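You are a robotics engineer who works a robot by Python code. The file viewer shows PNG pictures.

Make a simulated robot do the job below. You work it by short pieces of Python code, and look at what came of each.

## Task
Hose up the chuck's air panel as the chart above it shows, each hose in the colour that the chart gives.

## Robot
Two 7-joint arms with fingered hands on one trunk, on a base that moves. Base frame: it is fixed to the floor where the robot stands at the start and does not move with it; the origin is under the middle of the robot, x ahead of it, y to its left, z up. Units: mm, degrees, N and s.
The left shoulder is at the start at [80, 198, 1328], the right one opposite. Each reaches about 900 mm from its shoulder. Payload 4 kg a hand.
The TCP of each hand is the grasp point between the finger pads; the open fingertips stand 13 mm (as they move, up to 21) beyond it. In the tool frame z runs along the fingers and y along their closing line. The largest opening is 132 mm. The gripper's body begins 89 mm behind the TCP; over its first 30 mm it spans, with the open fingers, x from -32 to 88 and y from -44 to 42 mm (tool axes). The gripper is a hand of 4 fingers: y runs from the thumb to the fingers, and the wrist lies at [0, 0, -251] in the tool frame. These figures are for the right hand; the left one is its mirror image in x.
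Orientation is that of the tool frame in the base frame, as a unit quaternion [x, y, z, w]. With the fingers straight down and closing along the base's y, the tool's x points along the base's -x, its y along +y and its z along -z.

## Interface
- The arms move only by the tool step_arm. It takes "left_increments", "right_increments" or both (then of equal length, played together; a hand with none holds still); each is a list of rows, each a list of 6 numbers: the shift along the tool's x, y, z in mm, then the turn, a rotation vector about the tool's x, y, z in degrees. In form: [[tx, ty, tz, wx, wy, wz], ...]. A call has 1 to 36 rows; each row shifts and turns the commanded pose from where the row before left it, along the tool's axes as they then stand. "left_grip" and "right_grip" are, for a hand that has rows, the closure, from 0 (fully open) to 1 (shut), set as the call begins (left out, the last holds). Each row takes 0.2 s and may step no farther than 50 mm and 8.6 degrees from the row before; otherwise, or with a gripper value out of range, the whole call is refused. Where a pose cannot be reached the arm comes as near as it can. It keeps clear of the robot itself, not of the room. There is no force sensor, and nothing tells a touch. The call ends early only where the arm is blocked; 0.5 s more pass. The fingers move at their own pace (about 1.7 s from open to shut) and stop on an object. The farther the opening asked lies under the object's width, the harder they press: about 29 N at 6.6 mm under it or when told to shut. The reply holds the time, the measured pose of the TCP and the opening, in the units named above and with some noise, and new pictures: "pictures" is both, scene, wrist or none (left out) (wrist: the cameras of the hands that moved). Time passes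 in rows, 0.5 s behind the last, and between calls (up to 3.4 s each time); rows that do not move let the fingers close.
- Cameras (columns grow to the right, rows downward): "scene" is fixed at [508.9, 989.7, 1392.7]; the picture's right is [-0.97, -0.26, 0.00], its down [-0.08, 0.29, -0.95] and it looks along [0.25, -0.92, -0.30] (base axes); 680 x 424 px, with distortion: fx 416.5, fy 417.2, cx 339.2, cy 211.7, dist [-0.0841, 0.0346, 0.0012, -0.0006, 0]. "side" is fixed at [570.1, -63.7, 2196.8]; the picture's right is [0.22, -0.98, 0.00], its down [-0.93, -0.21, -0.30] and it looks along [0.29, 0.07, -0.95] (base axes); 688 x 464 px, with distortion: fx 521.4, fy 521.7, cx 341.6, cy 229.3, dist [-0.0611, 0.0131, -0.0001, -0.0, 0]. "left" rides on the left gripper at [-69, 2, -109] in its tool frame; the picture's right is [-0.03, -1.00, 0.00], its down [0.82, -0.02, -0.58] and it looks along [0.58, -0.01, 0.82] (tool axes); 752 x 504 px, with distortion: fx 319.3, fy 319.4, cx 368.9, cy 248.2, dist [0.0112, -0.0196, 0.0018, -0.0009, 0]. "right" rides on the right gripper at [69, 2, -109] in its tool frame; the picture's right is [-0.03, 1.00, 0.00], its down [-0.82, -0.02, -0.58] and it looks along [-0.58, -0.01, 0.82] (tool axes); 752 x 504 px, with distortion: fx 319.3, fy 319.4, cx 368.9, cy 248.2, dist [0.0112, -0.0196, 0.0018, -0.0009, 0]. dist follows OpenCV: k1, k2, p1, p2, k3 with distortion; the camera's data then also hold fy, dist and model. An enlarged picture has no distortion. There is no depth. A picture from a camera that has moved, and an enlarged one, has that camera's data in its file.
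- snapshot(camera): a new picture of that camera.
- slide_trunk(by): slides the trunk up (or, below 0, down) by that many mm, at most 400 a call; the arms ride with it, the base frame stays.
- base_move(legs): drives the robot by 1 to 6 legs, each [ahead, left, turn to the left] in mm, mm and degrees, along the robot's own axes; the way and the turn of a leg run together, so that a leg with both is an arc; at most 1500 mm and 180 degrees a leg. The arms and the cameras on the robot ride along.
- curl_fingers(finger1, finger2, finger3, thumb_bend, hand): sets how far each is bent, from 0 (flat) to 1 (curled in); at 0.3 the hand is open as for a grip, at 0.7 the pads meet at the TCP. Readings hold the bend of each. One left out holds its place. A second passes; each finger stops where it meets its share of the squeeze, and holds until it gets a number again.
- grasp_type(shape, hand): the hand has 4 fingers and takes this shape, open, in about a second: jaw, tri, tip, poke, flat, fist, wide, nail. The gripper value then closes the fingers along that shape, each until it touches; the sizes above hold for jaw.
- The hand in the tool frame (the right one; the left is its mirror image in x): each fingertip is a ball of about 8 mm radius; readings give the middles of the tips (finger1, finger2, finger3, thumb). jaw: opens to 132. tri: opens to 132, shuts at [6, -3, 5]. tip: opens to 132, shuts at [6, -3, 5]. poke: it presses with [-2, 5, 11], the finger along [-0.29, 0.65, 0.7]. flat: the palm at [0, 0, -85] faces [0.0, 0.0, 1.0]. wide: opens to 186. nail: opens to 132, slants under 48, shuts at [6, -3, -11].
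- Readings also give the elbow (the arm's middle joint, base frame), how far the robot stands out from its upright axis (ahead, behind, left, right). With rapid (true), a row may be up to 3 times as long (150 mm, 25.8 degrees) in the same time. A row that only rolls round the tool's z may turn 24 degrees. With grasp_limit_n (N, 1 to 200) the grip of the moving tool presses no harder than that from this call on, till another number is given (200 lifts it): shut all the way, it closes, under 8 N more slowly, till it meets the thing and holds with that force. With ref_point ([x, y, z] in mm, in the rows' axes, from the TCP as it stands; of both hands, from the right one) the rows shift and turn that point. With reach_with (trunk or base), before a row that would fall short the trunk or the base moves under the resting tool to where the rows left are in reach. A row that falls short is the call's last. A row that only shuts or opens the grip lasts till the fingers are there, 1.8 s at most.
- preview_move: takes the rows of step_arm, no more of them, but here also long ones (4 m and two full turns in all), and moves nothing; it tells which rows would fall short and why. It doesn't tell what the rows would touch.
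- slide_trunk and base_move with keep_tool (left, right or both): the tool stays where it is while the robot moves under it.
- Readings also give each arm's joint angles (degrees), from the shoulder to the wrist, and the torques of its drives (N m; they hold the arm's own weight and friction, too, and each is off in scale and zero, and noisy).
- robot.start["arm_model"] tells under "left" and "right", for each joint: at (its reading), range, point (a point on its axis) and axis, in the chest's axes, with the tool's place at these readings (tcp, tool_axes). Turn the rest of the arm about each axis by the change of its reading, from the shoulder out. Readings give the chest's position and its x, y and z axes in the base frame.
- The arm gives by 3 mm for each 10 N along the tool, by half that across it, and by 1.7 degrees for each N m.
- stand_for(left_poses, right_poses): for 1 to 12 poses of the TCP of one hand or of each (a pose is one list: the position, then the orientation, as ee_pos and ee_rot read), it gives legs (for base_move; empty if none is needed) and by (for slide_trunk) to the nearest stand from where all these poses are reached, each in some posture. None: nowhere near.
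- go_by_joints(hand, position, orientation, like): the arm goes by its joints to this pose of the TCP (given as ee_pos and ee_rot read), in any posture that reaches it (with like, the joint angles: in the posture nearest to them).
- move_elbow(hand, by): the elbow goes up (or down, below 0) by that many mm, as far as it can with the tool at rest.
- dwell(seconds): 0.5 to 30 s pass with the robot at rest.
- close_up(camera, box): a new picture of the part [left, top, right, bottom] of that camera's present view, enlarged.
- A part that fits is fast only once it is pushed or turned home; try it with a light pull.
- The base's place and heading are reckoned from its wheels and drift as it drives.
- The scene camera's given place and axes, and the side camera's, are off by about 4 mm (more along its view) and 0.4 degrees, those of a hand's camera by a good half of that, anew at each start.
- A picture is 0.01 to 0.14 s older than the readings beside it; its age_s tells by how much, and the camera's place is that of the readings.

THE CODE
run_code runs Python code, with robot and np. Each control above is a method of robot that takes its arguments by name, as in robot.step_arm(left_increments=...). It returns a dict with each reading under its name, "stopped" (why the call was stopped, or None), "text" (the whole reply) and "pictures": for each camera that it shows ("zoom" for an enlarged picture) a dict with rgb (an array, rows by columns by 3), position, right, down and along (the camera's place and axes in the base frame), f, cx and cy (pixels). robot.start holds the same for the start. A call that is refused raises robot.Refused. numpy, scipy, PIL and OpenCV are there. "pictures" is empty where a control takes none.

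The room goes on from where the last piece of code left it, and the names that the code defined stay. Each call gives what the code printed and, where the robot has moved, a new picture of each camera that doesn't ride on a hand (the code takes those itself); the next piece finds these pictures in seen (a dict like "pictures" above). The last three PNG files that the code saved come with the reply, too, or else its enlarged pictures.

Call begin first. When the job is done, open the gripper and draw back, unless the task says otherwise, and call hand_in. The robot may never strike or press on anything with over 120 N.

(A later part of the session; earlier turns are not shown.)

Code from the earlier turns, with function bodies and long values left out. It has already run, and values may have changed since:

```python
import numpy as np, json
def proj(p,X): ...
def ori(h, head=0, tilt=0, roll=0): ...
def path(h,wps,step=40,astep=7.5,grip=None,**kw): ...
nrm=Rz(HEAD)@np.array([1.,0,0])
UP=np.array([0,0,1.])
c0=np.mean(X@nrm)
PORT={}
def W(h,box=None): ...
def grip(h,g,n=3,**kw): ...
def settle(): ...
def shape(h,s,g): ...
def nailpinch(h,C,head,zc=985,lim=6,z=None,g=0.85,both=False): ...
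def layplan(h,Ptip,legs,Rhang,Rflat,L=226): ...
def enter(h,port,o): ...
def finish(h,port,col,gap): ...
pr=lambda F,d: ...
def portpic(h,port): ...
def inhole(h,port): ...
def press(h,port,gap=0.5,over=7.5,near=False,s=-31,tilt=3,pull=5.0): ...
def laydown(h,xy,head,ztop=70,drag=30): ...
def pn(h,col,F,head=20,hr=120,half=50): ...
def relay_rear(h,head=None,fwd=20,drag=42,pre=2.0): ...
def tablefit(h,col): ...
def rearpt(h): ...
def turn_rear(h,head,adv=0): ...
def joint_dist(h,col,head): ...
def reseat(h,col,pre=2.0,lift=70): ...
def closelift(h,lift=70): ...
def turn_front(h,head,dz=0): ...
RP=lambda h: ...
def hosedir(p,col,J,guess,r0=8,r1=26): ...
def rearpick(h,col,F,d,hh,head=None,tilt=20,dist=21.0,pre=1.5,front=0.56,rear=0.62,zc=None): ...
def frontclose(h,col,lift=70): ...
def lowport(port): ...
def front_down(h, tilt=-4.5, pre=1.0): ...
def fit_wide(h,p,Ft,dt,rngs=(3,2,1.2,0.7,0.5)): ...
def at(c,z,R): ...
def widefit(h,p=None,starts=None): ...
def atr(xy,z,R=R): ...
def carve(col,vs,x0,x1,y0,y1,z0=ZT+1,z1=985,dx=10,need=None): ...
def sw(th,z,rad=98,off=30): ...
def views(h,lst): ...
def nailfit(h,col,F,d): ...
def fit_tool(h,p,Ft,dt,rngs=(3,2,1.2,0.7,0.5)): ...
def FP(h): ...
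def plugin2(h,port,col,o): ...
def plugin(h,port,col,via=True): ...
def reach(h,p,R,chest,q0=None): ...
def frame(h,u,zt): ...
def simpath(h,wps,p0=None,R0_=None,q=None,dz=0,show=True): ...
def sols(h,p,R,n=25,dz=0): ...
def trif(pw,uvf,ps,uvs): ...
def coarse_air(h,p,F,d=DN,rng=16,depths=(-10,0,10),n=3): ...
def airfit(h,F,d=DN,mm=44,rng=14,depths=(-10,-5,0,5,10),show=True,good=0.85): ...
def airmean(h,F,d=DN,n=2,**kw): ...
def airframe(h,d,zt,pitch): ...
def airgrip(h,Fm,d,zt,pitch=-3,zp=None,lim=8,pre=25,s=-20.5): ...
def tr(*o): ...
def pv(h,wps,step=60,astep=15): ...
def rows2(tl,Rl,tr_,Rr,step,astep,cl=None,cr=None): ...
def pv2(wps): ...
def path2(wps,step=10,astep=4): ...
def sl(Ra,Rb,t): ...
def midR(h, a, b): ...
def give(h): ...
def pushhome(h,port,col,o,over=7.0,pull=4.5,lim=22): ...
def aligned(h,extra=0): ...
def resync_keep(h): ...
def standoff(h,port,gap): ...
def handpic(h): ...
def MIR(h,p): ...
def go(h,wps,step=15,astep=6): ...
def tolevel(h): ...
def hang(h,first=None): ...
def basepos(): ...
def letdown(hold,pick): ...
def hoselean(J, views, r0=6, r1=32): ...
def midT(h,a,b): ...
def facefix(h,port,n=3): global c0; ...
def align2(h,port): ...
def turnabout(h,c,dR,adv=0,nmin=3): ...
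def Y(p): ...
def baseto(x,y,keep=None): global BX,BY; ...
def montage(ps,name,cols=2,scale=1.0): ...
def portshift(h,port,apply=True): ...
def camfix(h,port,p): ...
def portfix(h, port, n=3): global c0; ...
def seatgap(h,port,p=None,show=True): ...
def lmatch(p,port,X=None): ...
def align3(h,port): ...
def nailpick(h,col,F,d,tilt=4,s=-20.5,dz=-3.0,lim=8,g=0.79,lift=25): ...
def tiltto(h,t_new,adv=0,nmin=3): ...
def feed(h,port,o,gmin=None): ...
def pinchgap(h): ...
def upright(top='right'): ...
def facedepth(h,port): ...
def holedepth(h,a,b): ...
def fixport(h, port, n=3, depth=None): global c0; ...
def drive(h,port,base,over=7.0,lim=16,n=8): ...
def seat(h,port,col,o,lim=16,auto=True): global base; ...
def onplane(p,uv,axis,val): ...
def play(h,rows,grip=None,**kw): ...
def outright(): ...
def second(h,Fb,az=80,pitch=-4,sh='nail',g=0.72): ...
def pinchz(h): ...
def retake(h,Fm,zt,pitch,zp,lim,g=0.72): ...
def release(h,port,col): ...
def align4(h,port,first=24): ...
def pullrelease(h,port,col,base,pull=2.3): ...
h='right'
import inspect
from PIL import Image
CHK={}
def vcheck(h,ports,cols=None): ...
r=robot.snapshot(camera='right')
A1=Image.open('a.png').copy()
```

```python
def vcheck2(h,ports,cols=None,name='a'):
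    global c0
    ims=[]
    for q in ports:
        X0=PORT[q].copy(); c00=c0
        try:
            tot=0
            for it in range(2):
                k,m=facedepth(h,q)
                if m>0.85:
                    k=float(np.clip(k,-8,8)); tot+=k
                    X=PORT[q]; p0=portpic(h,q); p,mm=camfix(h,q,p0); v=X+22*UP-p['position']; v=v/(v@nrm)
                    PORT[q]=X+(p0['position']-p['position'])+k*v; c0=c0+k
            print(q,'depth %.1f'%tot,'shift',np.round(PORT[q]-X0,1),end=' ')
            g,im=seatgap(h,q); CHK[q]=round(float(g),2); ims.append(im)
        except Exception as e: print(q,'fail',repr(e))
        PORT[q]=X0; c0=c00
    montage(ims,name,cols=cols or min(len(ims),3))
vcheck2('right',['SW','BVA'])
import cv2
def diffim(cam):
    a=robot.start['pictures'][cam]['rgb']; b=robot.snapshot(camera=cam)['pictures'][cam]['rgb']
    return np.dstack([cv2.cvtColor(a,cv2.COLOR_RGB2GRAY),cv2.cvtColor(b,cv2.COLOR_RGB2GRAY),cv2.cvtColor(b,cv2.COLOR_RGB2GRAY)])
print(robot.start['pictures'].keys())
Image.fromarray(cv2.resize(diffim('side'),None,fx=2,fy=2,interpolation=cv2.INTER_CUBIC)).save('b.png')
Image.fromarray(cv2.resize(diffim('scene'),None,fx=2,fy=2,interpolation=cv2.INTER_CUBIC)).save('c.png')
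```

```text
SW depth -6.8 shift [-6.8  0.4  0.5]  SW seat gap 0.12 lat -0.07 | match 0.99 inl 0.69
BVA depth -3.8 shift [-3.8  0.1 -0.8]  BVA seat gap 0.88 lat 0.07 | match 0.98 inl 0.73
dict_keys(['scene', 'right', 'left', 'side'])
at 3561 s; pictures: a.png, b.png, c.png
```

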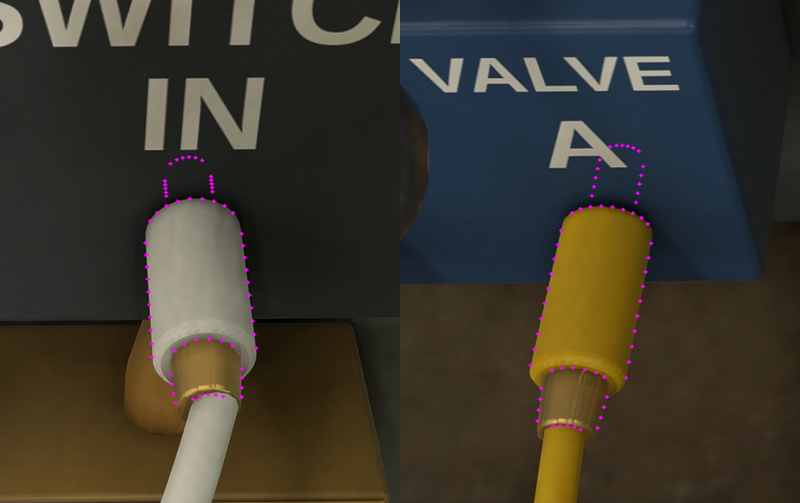

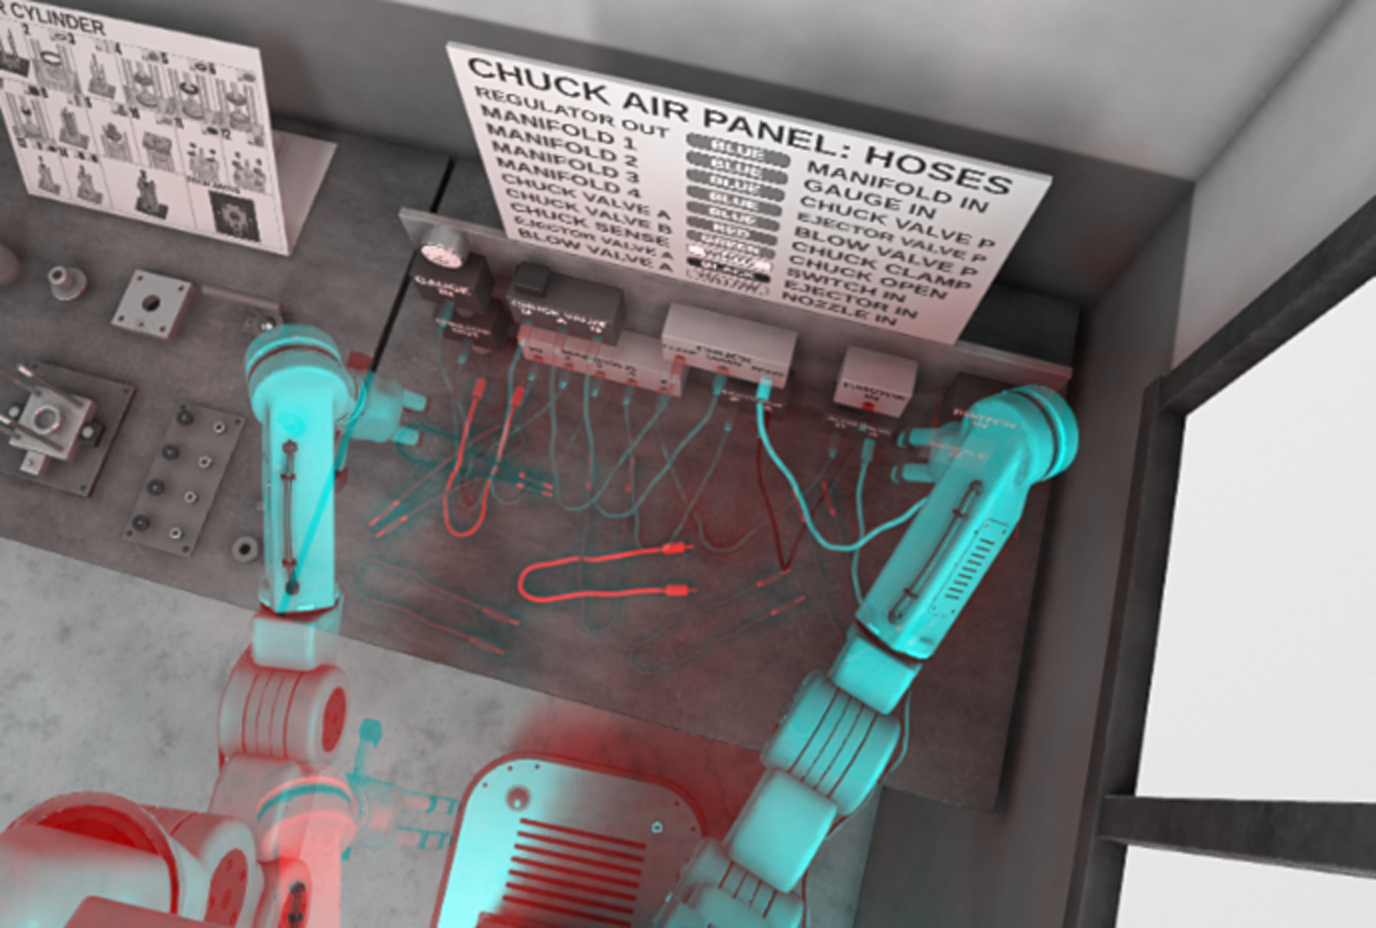

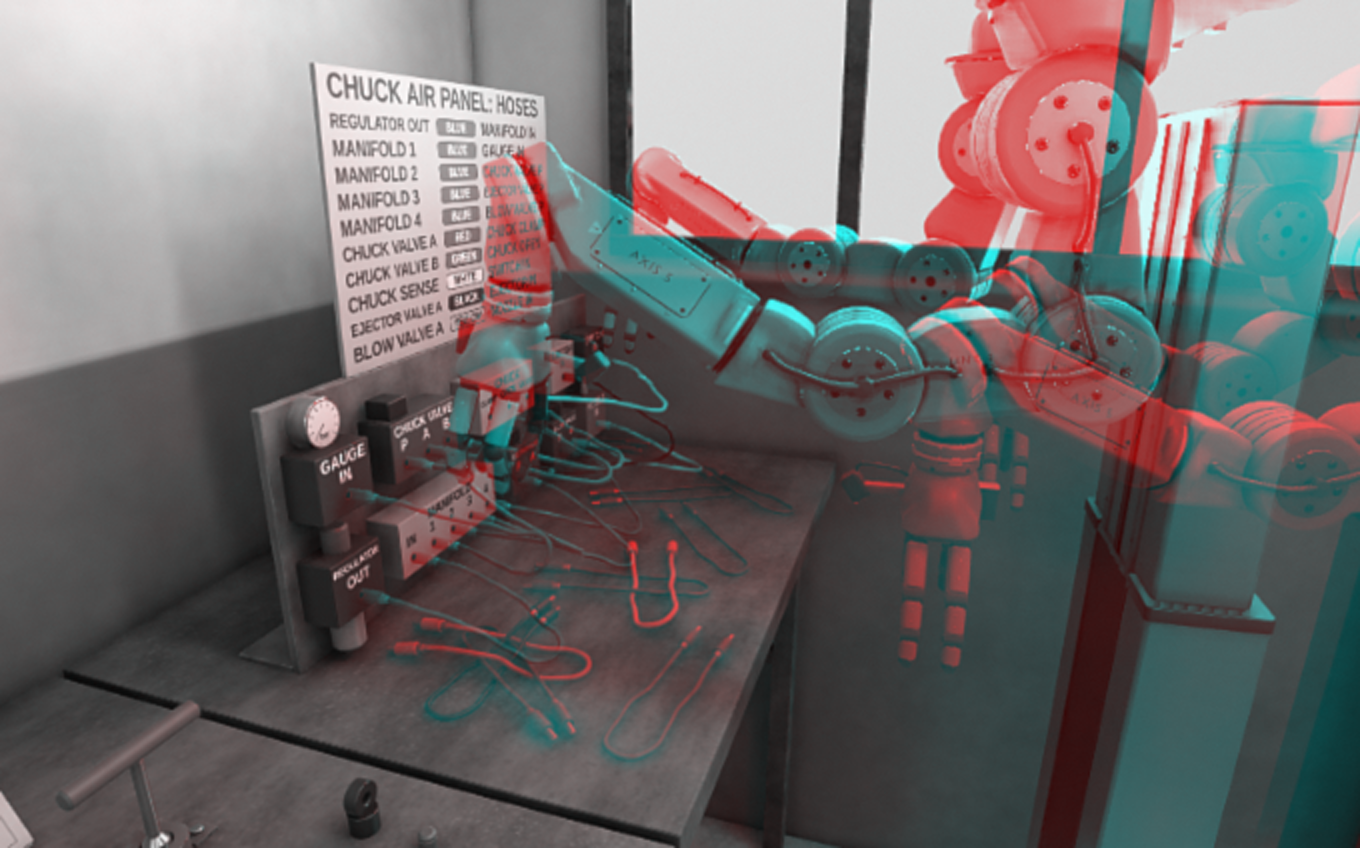

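```python
go(h,[(np.array([915,-200,1175.]),None)]); settle()
grip(h,0.9,4,grasp_limit_n=200)
for hd in (-90,90):
    wps=[(np.array([915,-200,1175.]),ori(h,hd/2,0)),(np.array([915,-200,1175.]),ori(h,hd,0)),(np.array([960,-200,1175.]),None)]
    print(hd,pv(h,wps))
r=robot.dwell(seconds=0.5); print(r['text'][:1800])
```

```text
-90 True
90 True
time_s: 3566.3
left_ee_pos: [866.6, 319.8, 1117.7]
left_ee_rot: [0.994, -0.002, 0.105, 0.002]
left_width: 18.8
left_shape: jaw
left_bend: [0.65, 0.64, 0.64, 0.64]
left_fingertips: [[-17.5, 17.1, 4.9], [17.8, 16.7, 5.0], [18.1, -16.8, 5.3], [-18.3, -16.9, 4.9]]
left_joint angles: [5.0, -11.7, 81.6, 53.3, 58.6, -144.3, -37.3]
left_joint torques: [0.85, 9.91, 13.19, 5.46, -0.13, -0.05, -0.01]
left_elbow: [535.9, 299.0, 1228.1]
right_ee_pos: [913.1, -200.6, 1175.7]
right_ee_rot: [0.024, 0.996, -0.002, 0.086]
right_width: 13.4
right_shape: nail
right_bend: [0.71, 0.71, 0.72, 0.55]
right_fingertips: [[18.2, 15.6, -11.2], [-18.3, 14.3, -11.2], [-18.4, -14.4, -11.0], [18.1, -14.7, -11.0]]
right_joint angles: [10.8, 11.0, 80.9, 30.2, 60.8, -146.9, -38.2]
right_joint torques: [0.72, 14.81, 12.38, 6.27, 0.0, 0.03, -0.01]
right_elbow: [596.0, -146.2, 1293.8]
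trunk travel left (down, up): [-826.0, 14.0]
robot x, y, heading: [321.1, 89.6, -0.3]
stands out: [622.0, 275.0, 293.0, 357.0]
chest position: [323.6, 88.5, 1416.8]
chest axes: [[1.0, -0.0004, -0.0025], [0.0004, 1.0, 0.0002], [0.0025, -0.0002, 1.0]]
at 3566 s; pictures: scene, side
```

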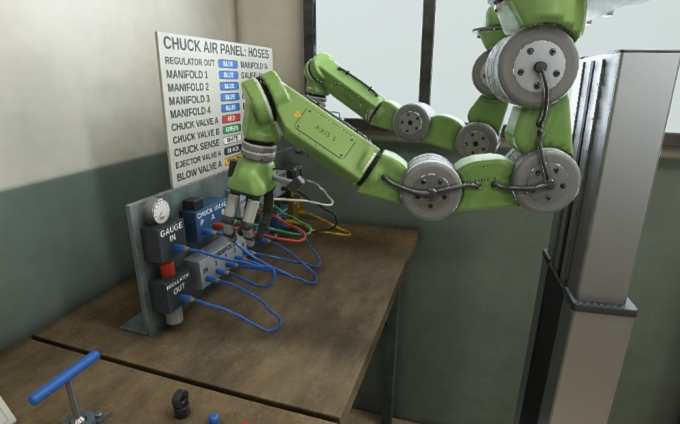

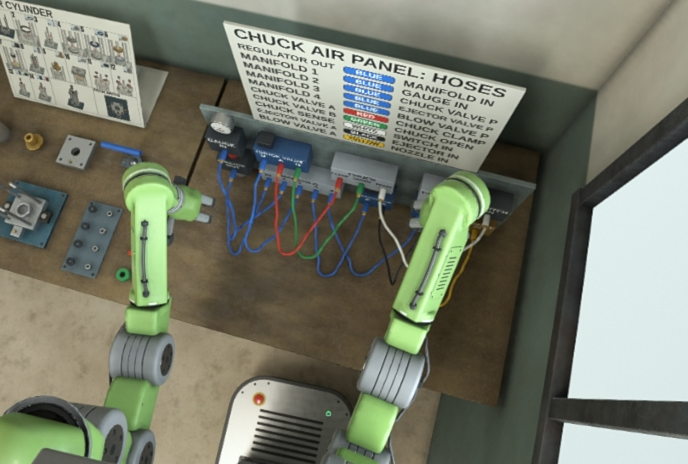

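```python
def ray_(cam,u,v):
    p=seen[cam]; D={'scene':[-0.0841,0.0346,0.0012,-0.0006,0],'side':[-0.0611,0.0131,-0.0001,0,0]}[cam]
    K_=np.array([[p['f'],0,p['cx']],[0,p['f'],p['cy']],[0,0,1.]])
    x,y=cv2.undistortPoints(np.array([[[u,v]]],float),K_,np.array(D,float))[0,0]
    d=x*np.array(p['right'])+y*np.array(p['down'])+np.array(p['along']); return np.array(p['position']),d/np.linalg.norm(d)
def tri_(a,b):
    A_=np.zeros((3,3)); B_=np.zeros(3)
    for o_,d in (ray_('side',*a),ray_('scene',*b)):
        M=np.eye(3)-np.outer(d,d); A_+=M; B_+=M@o_
    return np.linalg.solve(A_,B_)
print(tri_((224,22),(156,32)),tri_((526,88),(272,49)),tri_((201,105),(126,204)))
```

```text
[1087.12  245.25 1497.4 ] [1062.   -248.47 1499.43] [1098.46  373.9  1177.3 ]
at 3566 s; pictures: none, as the robot has not moved
```

```python
go(h,[(np.array([915,-200,1175.]),ori(h,-45,0)),(np.array([915,-200,1175.]),ori(h,-92.8,0)),(np.array([962,-200,1172.]),None)]); settle()
def graze(h,ports,name='a',cols=None,off=0.):
    ims=[]
    p0=W(h)
    for q in ports:
        X=PORT[q]+(off-10)*nrm; u,v=proj(p0,X); dist=(X-p0['position'])@p0['along']
        if not(20<u<732 and 10<v<494): print(q,'out of view',u,v); continue
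        half=42; v=np.clip(v,half,504-half)
        p=W(h,[u-half*1.492,v-half,u+half*1.492,v+half]); im=p['rgb'][::-1,::-1][:,126:626].copy()
        cv2.putText(im,q,(8,30),cv2.FONT_HERSHEY_SIMPLEX,1,(255,0,255),2); ims.append(im)
        v_=PORT[q]+off*nrm-p0['position']; print(q,'graze angle %.1f dist %.0f'%(np.degrees(np.arcsin(v_@nrm/np.linalg.norm(v_))),np.linalg.norm(v_)))
    montage(ims,name,cols=cols or min(3,len(ims)))
    Image.fromarray(p0['rgb'][::-1,::-1]).save('b.png')
graze(h,['EJ','BVP','BVA'],off=-4)
```

```text
EJ graze angle 9.9 dist 227
BVP graze angle 6.7 dist 334
BVA graze angle 6.5 dist 342
at 3571 s; pictures: scene, side, a.png, b.png
```

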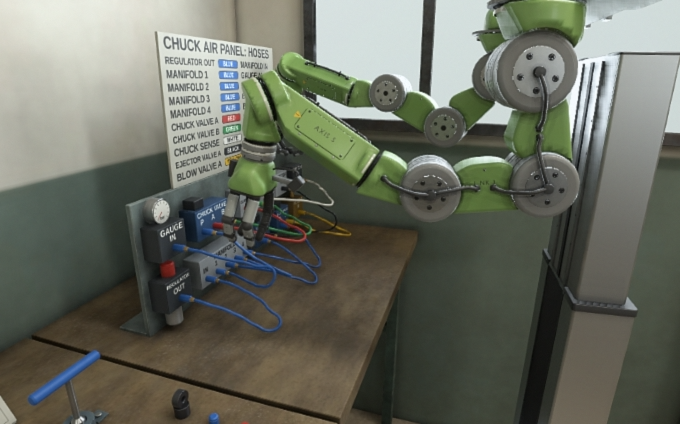

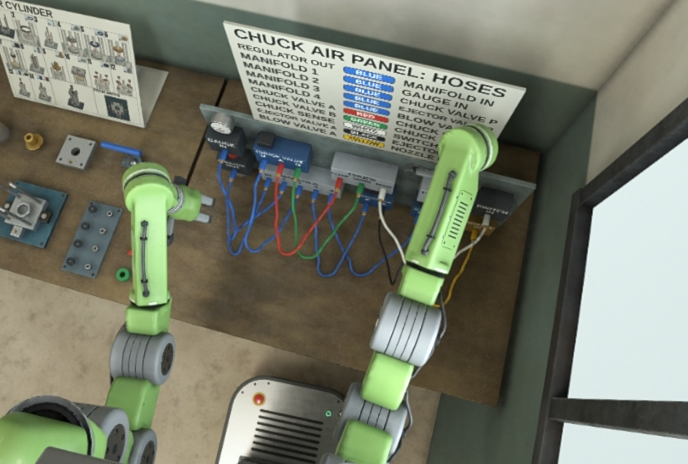

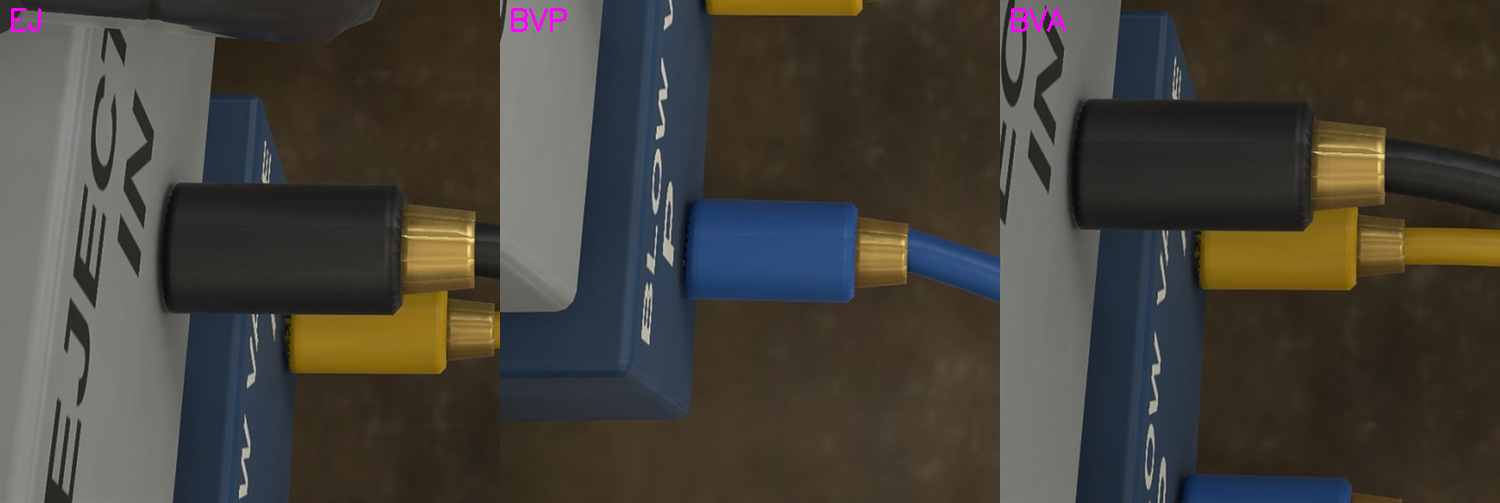

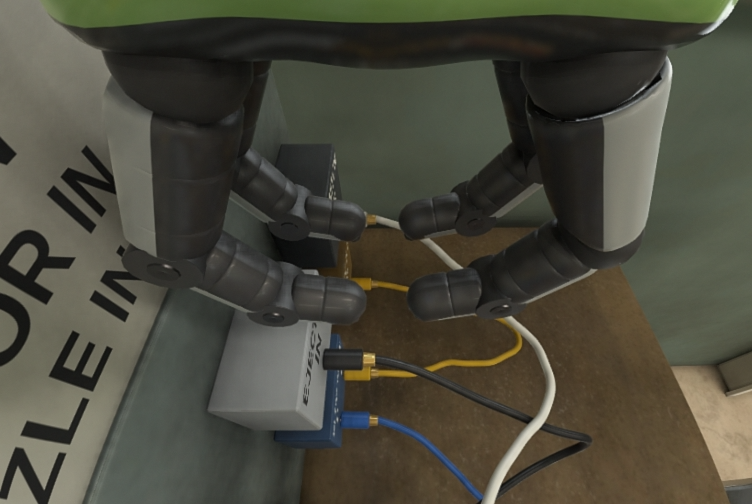

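```python
go(h,[(np.array([957,-280,1172.]),None)]); settle(); print(outright())
graze(h,['BVA'],off=-4,name='c')
go(h,[(np.array([956,-312,1172.]),None)]); settle(); print(outright())
graze(h,['NOZ','SW'],off=-6)
```

```text
-342.4
BVA graze angle 6.9 dist 331
-374.4
NOZ graze angle 6.5 dist 340
SW graze angle 9.6 dist 231
at 3575 s; pictures: scene, side, c.png, a.png, b.png
```

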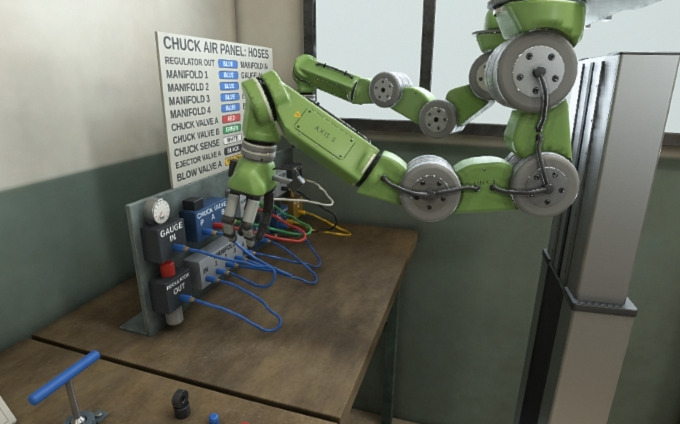

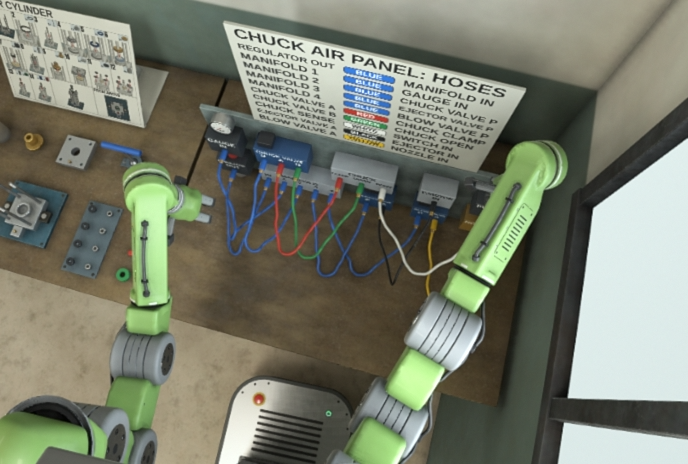

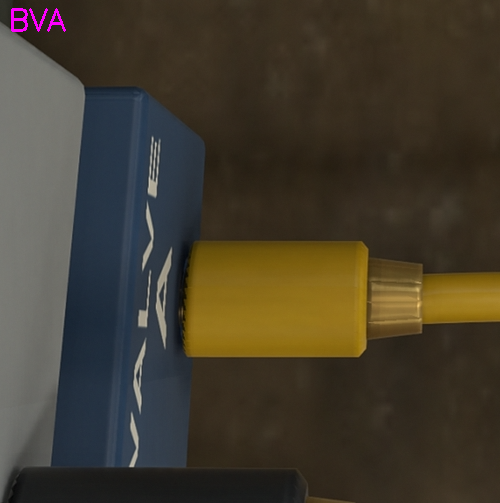

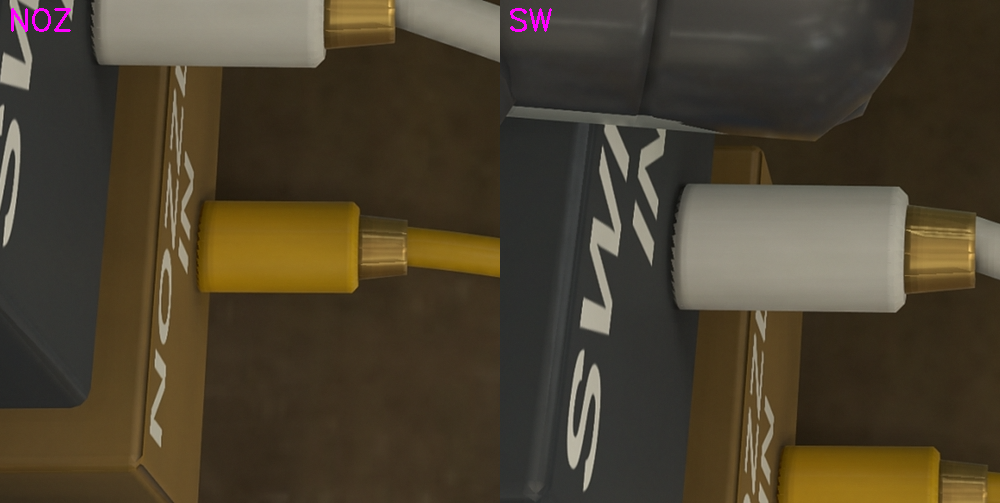

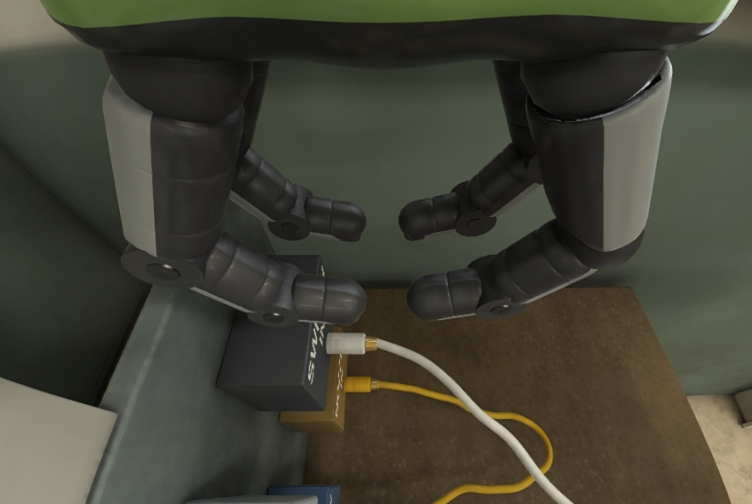

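```python
def graze2(h,ports,off=0.,scale=3):
    ims=[]; p0=W(h)
    for q in ports:
        X=PORT[q]+(off-6)*nrm; u,v=proj(p0,X); half=42; v=np.clip(v,half,504-half)
        p=W(h,[u-half*1.492,v-half,u+half*1.492,v+half]); u,v=proj(p,PORT[q]+(off-2)*nrm); u=int(np.clip(u,70,680)); v=int(np.clip(v,90,412))
        im=p['rgb'][v-90:v+90,u-70:u+70][::-1,::-1]; im=cv2.resize(im,None,fx=scale,fy=scale,interpolation=cv2.INTER_CUBIC)
        im=(255*(im/255.)**0.7).astype(np.uint8); v_=PORT[q]+off*nrm-p0['position']; a=np.degrees(np.arcsin(v_@nrm/np.linalg.norm(v_)))
        cv2.putText(im,'%s %.1f'%(q,a),(8,30),cv2.FONT_HERSHEY_SIMPLEX,1,(255,0,255),2); ims.append(im)
    return ims
go(h,[(np.array([972,-275,1172.]),None)]); settle()
GI=graze2(h,['BVA'],off=-4)
go(h,[(np.array([975,-200,1172.]),None)]); settle()
GI+=graze2(h,['BVP','EJ'],off=-4)
montage(GI,'a',cols=3)
```

```text
at 3579 s; pictures: scene, side, a.png
```

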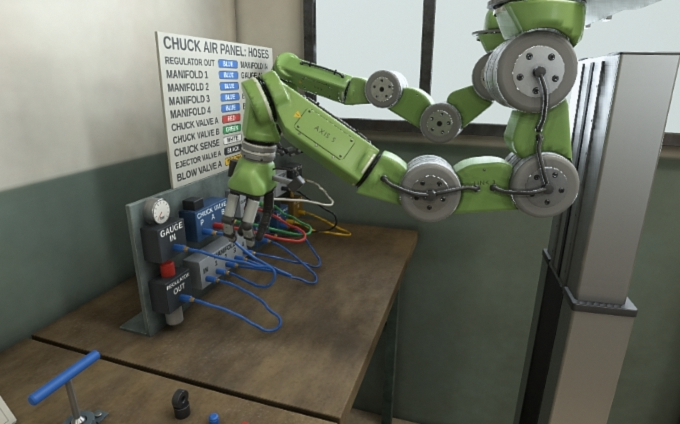

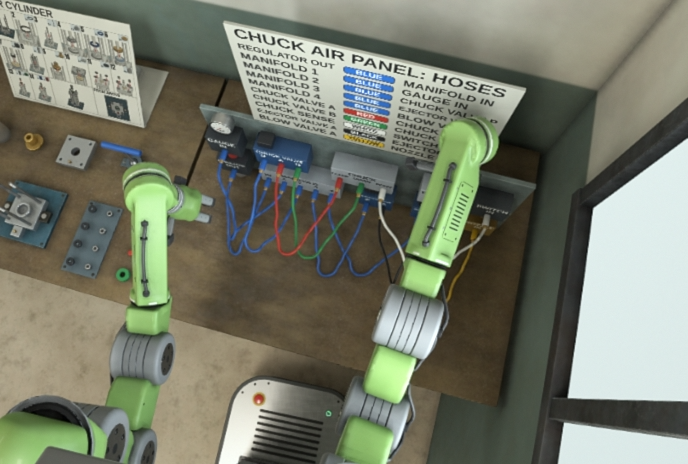

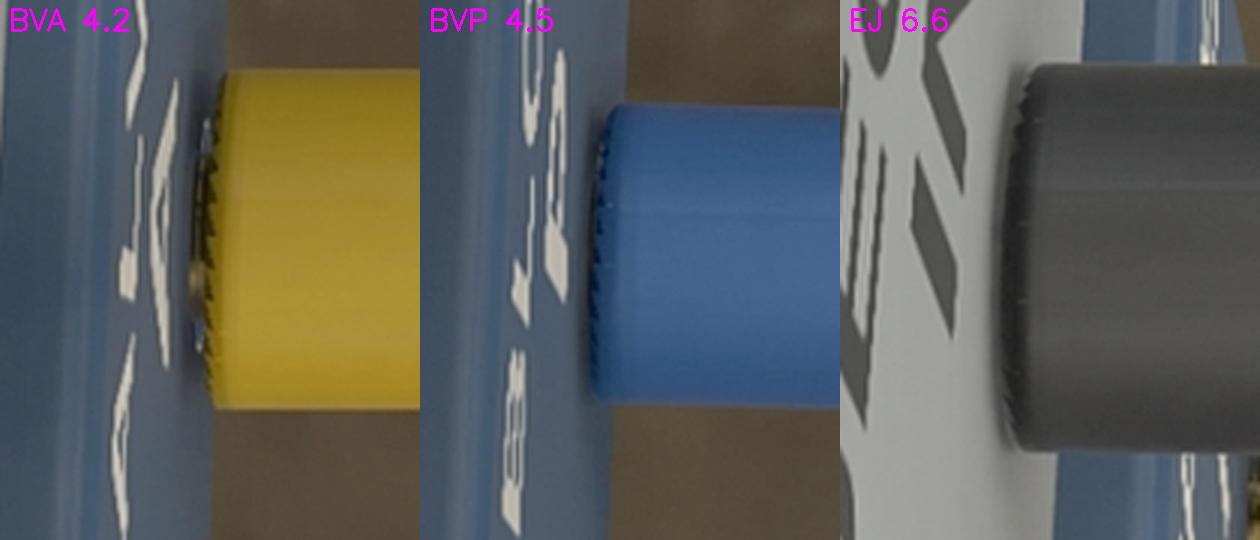

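```python
go(h,[(np.array([980,-75,1172.]),None)]); settle()
GI=graze2(h,['SENSE','EVA','EVP','OPEN'],off=-2)
go(h,[(np.array([985,30,1172.]),None)]); settle()
GI+=graze2(h,['CLAMP','M4','M3'],off=0)
go(h,[(np.array([988,100,1172.]),None)]); settle()
GI+=graze2(h,['M3'],off=0)
montage(GI,'a',cols=4)
```

```text
at 3587 s; pictures: scene, side, a.png
```

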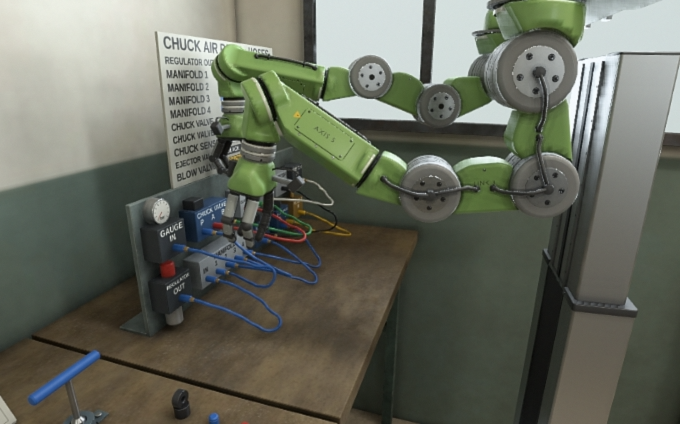

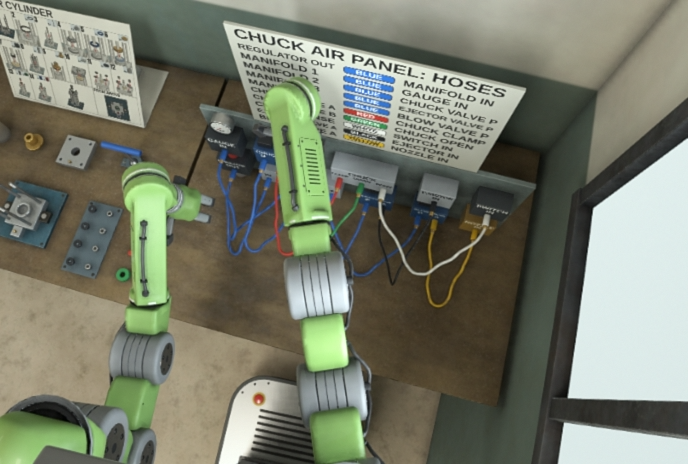

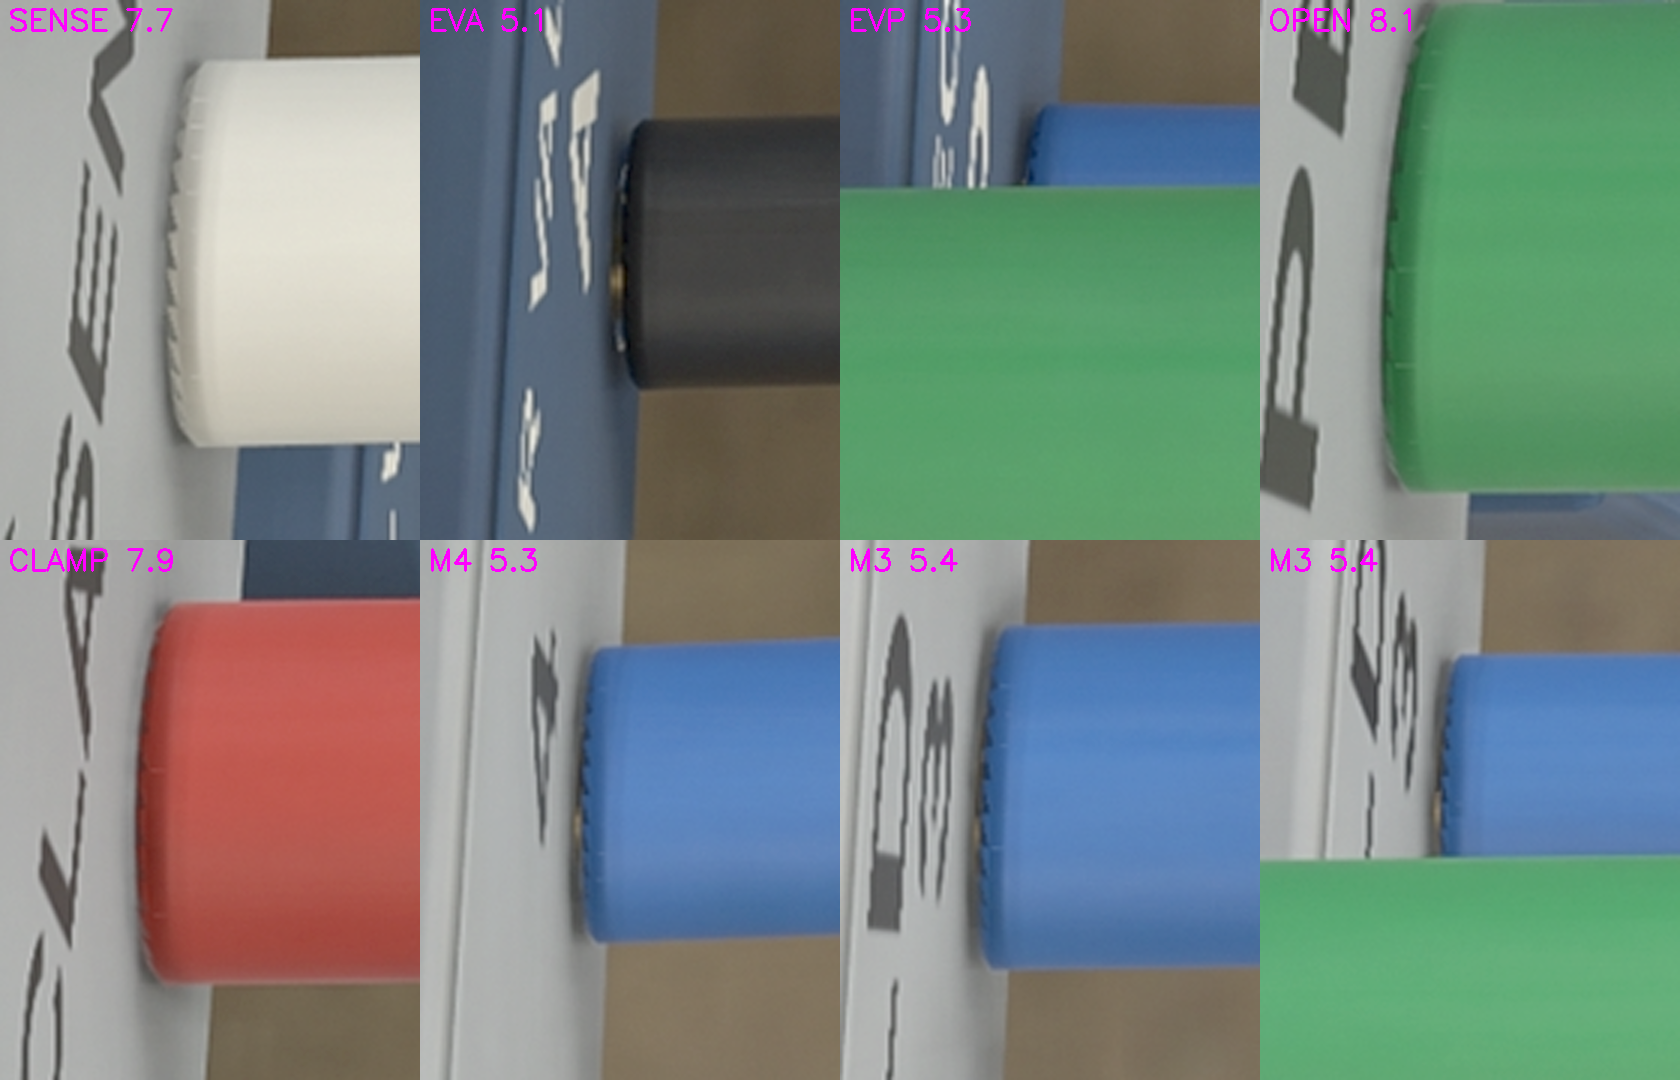

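```python
go('right',[(np.array([985,-10,1172.]),None)]); settle()
GI=graze2('right',['EVP'],off=-1)
go('right',[(np.array([900,-120,1175.]),None)]); settle()
L='left'
go(L,[(np.array([880,300,1180.]),ori(L,0,0)),(np.array([880,280,1180.]),ori(L,-46,0)),(np.array([900,250,1180.]),ori(L,-92.8,0)),(np.array([990,160,1175.]),None)]); settle()
GI+=graze2(L,['CVA','CVB','M2','M1'],off=2)
montage(GI,'a',cols=5)
Image.fromarray(W(L)['rgb'][::-1,::-1]).save('b.png')
```

```text
at 3600 s; pictures: scene, side, a.png, b.png
```

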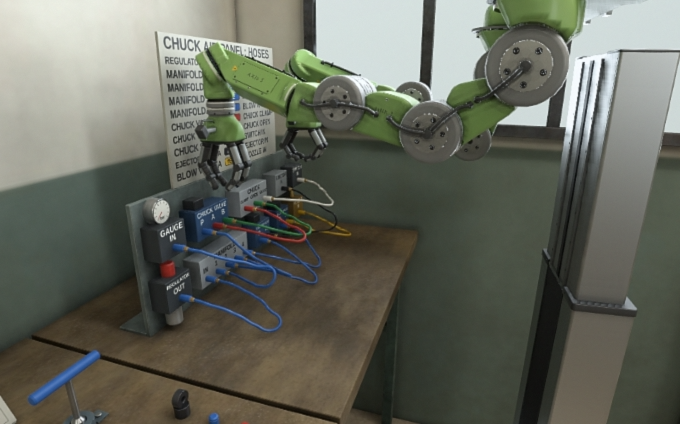

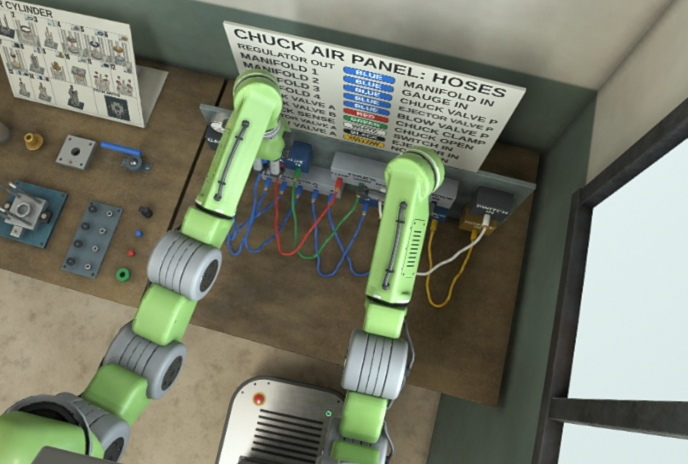

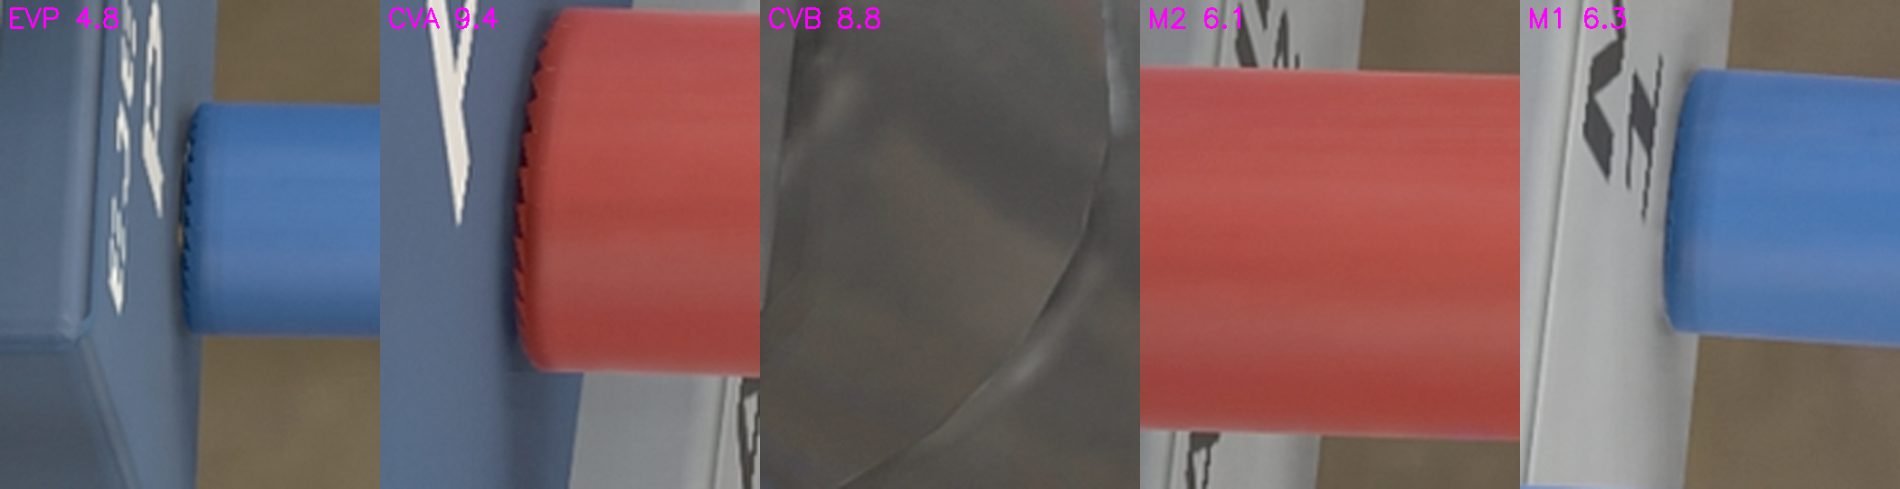

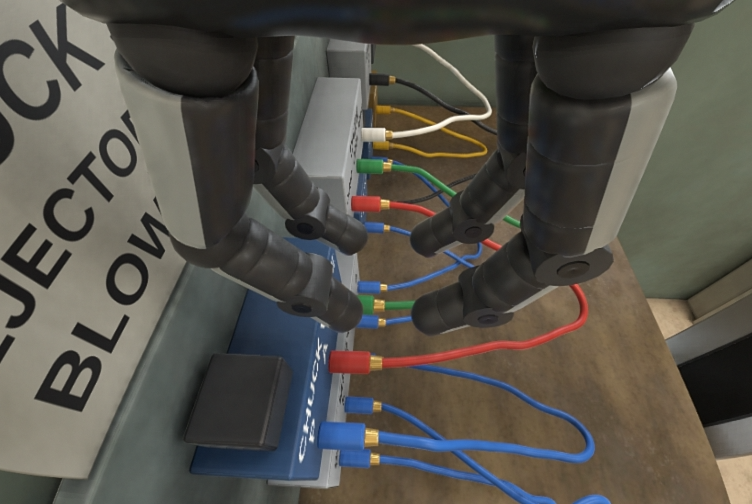

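```python
GI=graze2(L,['CVP','MIN'],off=2)
go(L,[(np.array([993,125,1175.]),None)]); settle()
GI+=graze2(L,['CVB','M2'],off=2)
go(L,[(np.array([985,200,1215.]),None),(np.array([998,300,1220.]),None)]); settle()
GI+=graze2(L,['GAUGE','REG'],off=4)
montage(GI,'a',cols=3)
Image.fromarray(W(L)['rgb'][::-1,::-1]).save('b.png')
```

```text
at 3607 s; pictures: scene, side, a.png, b.png
```

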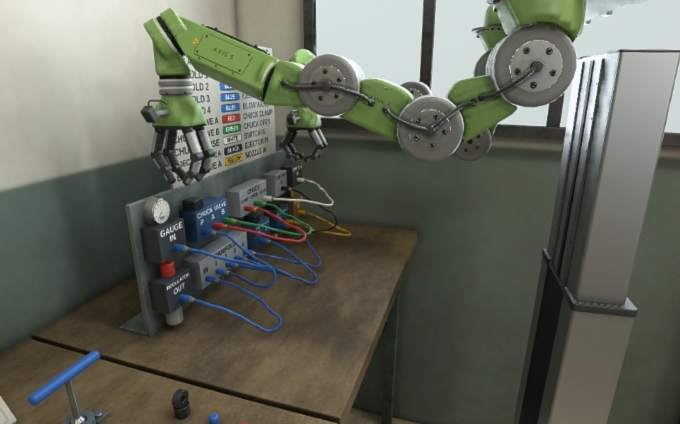

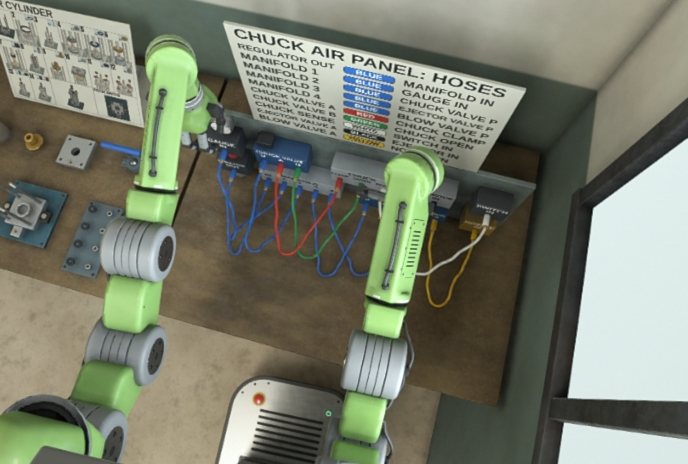

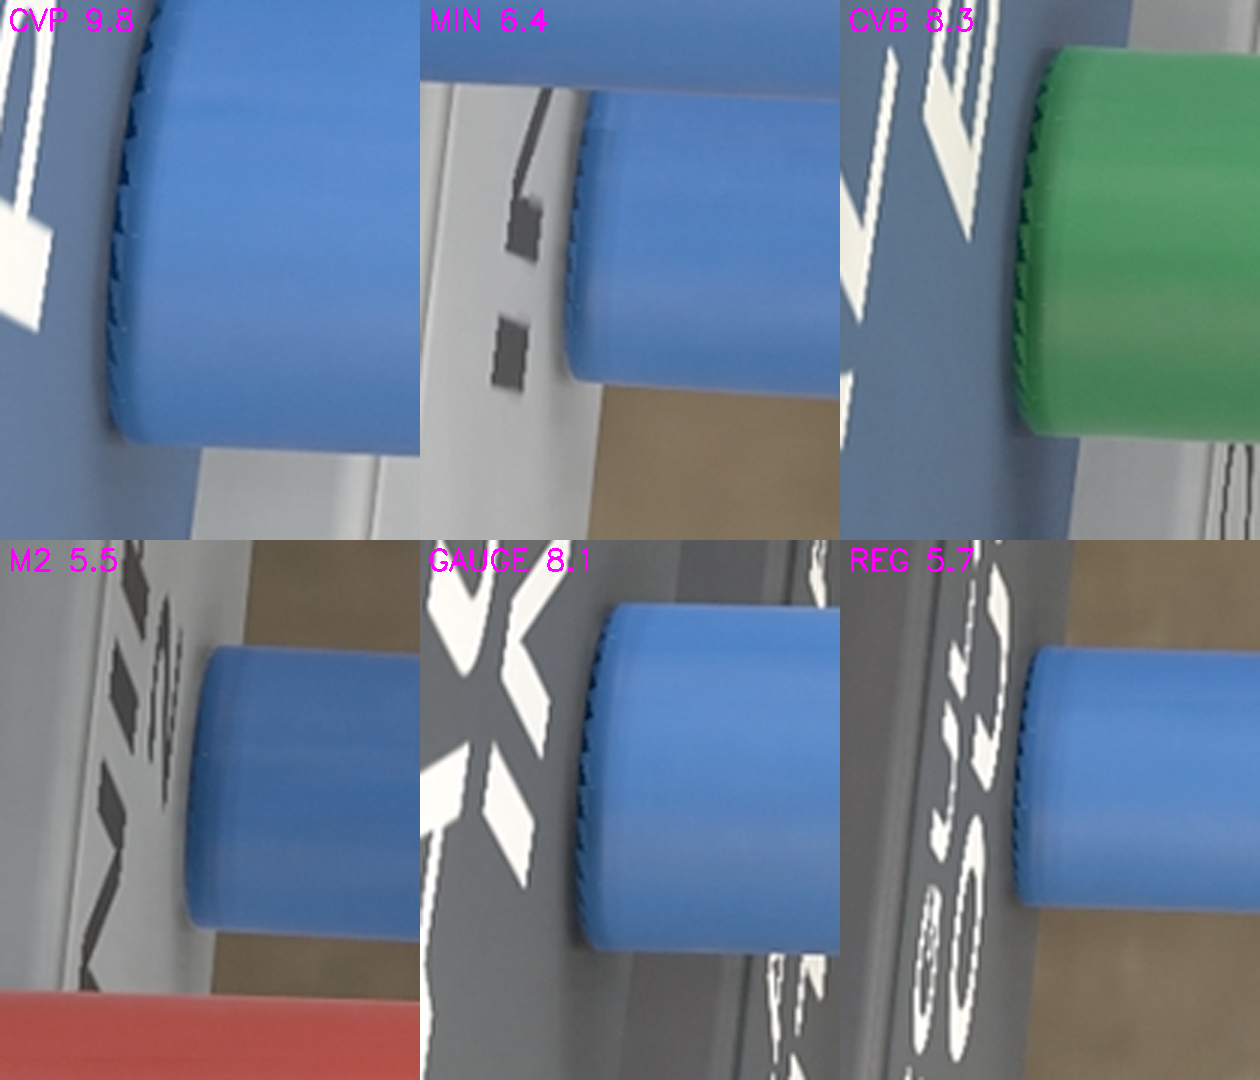

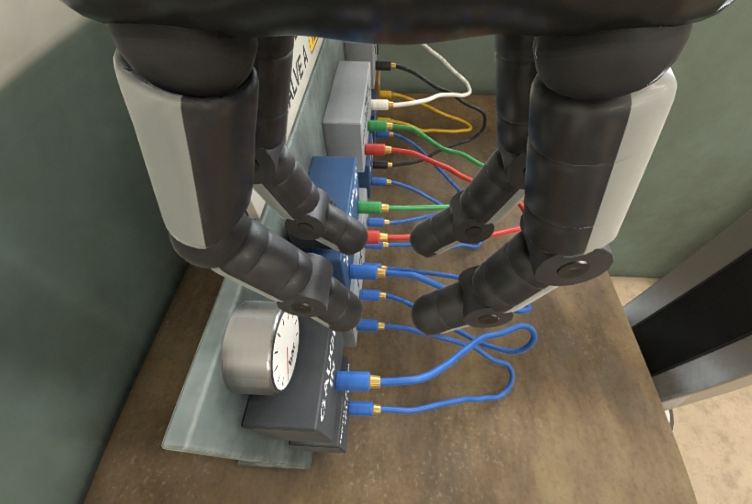

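```python
go(L,[(np.array([880,320,1220.]),None),(np.array([865,320,1200.]),ori(L,-46,0)),(np.array([850,330,1180.]),ori(L,0,10))]); settle()
import types
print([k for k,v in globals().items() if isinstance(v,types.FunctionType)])
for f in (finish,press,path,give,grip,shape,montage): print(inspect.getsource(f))
r=robot.close_up(camera='side',box=[290,160,520,315]); Image.fromarray(r['pictures']['zoom']['rgb']).save('a.png')
r=robot.close_up(camera='scene',box=[190,160,370,272]); Image.fromarray(r['pictures']['zoom']['rgb']).save('b.png')
```

```text
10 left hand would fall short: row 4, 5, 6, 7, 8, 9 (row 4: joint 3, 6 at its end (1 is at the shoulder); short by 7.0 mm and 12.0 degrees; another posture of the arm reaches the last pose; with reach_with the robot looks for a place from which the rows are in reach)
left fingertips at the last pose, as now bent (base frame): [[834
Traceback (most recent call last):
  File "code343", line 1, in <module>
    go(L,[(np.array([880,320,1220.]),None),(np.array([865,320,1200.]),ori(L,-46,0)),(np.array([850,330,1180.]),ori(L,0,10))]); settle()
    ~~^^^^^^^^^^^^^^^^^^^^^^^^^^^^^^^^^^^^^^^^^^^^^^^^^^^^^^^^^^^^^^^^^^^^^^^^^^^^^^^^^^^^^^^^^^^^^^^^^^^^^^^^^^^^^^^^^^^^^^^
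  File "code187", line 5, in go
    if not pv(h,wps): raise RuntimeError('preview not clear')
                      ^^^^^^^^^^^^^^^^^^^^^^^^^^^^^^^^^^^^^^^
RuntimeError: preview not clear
at 3607 s; pictures: scene, side
```

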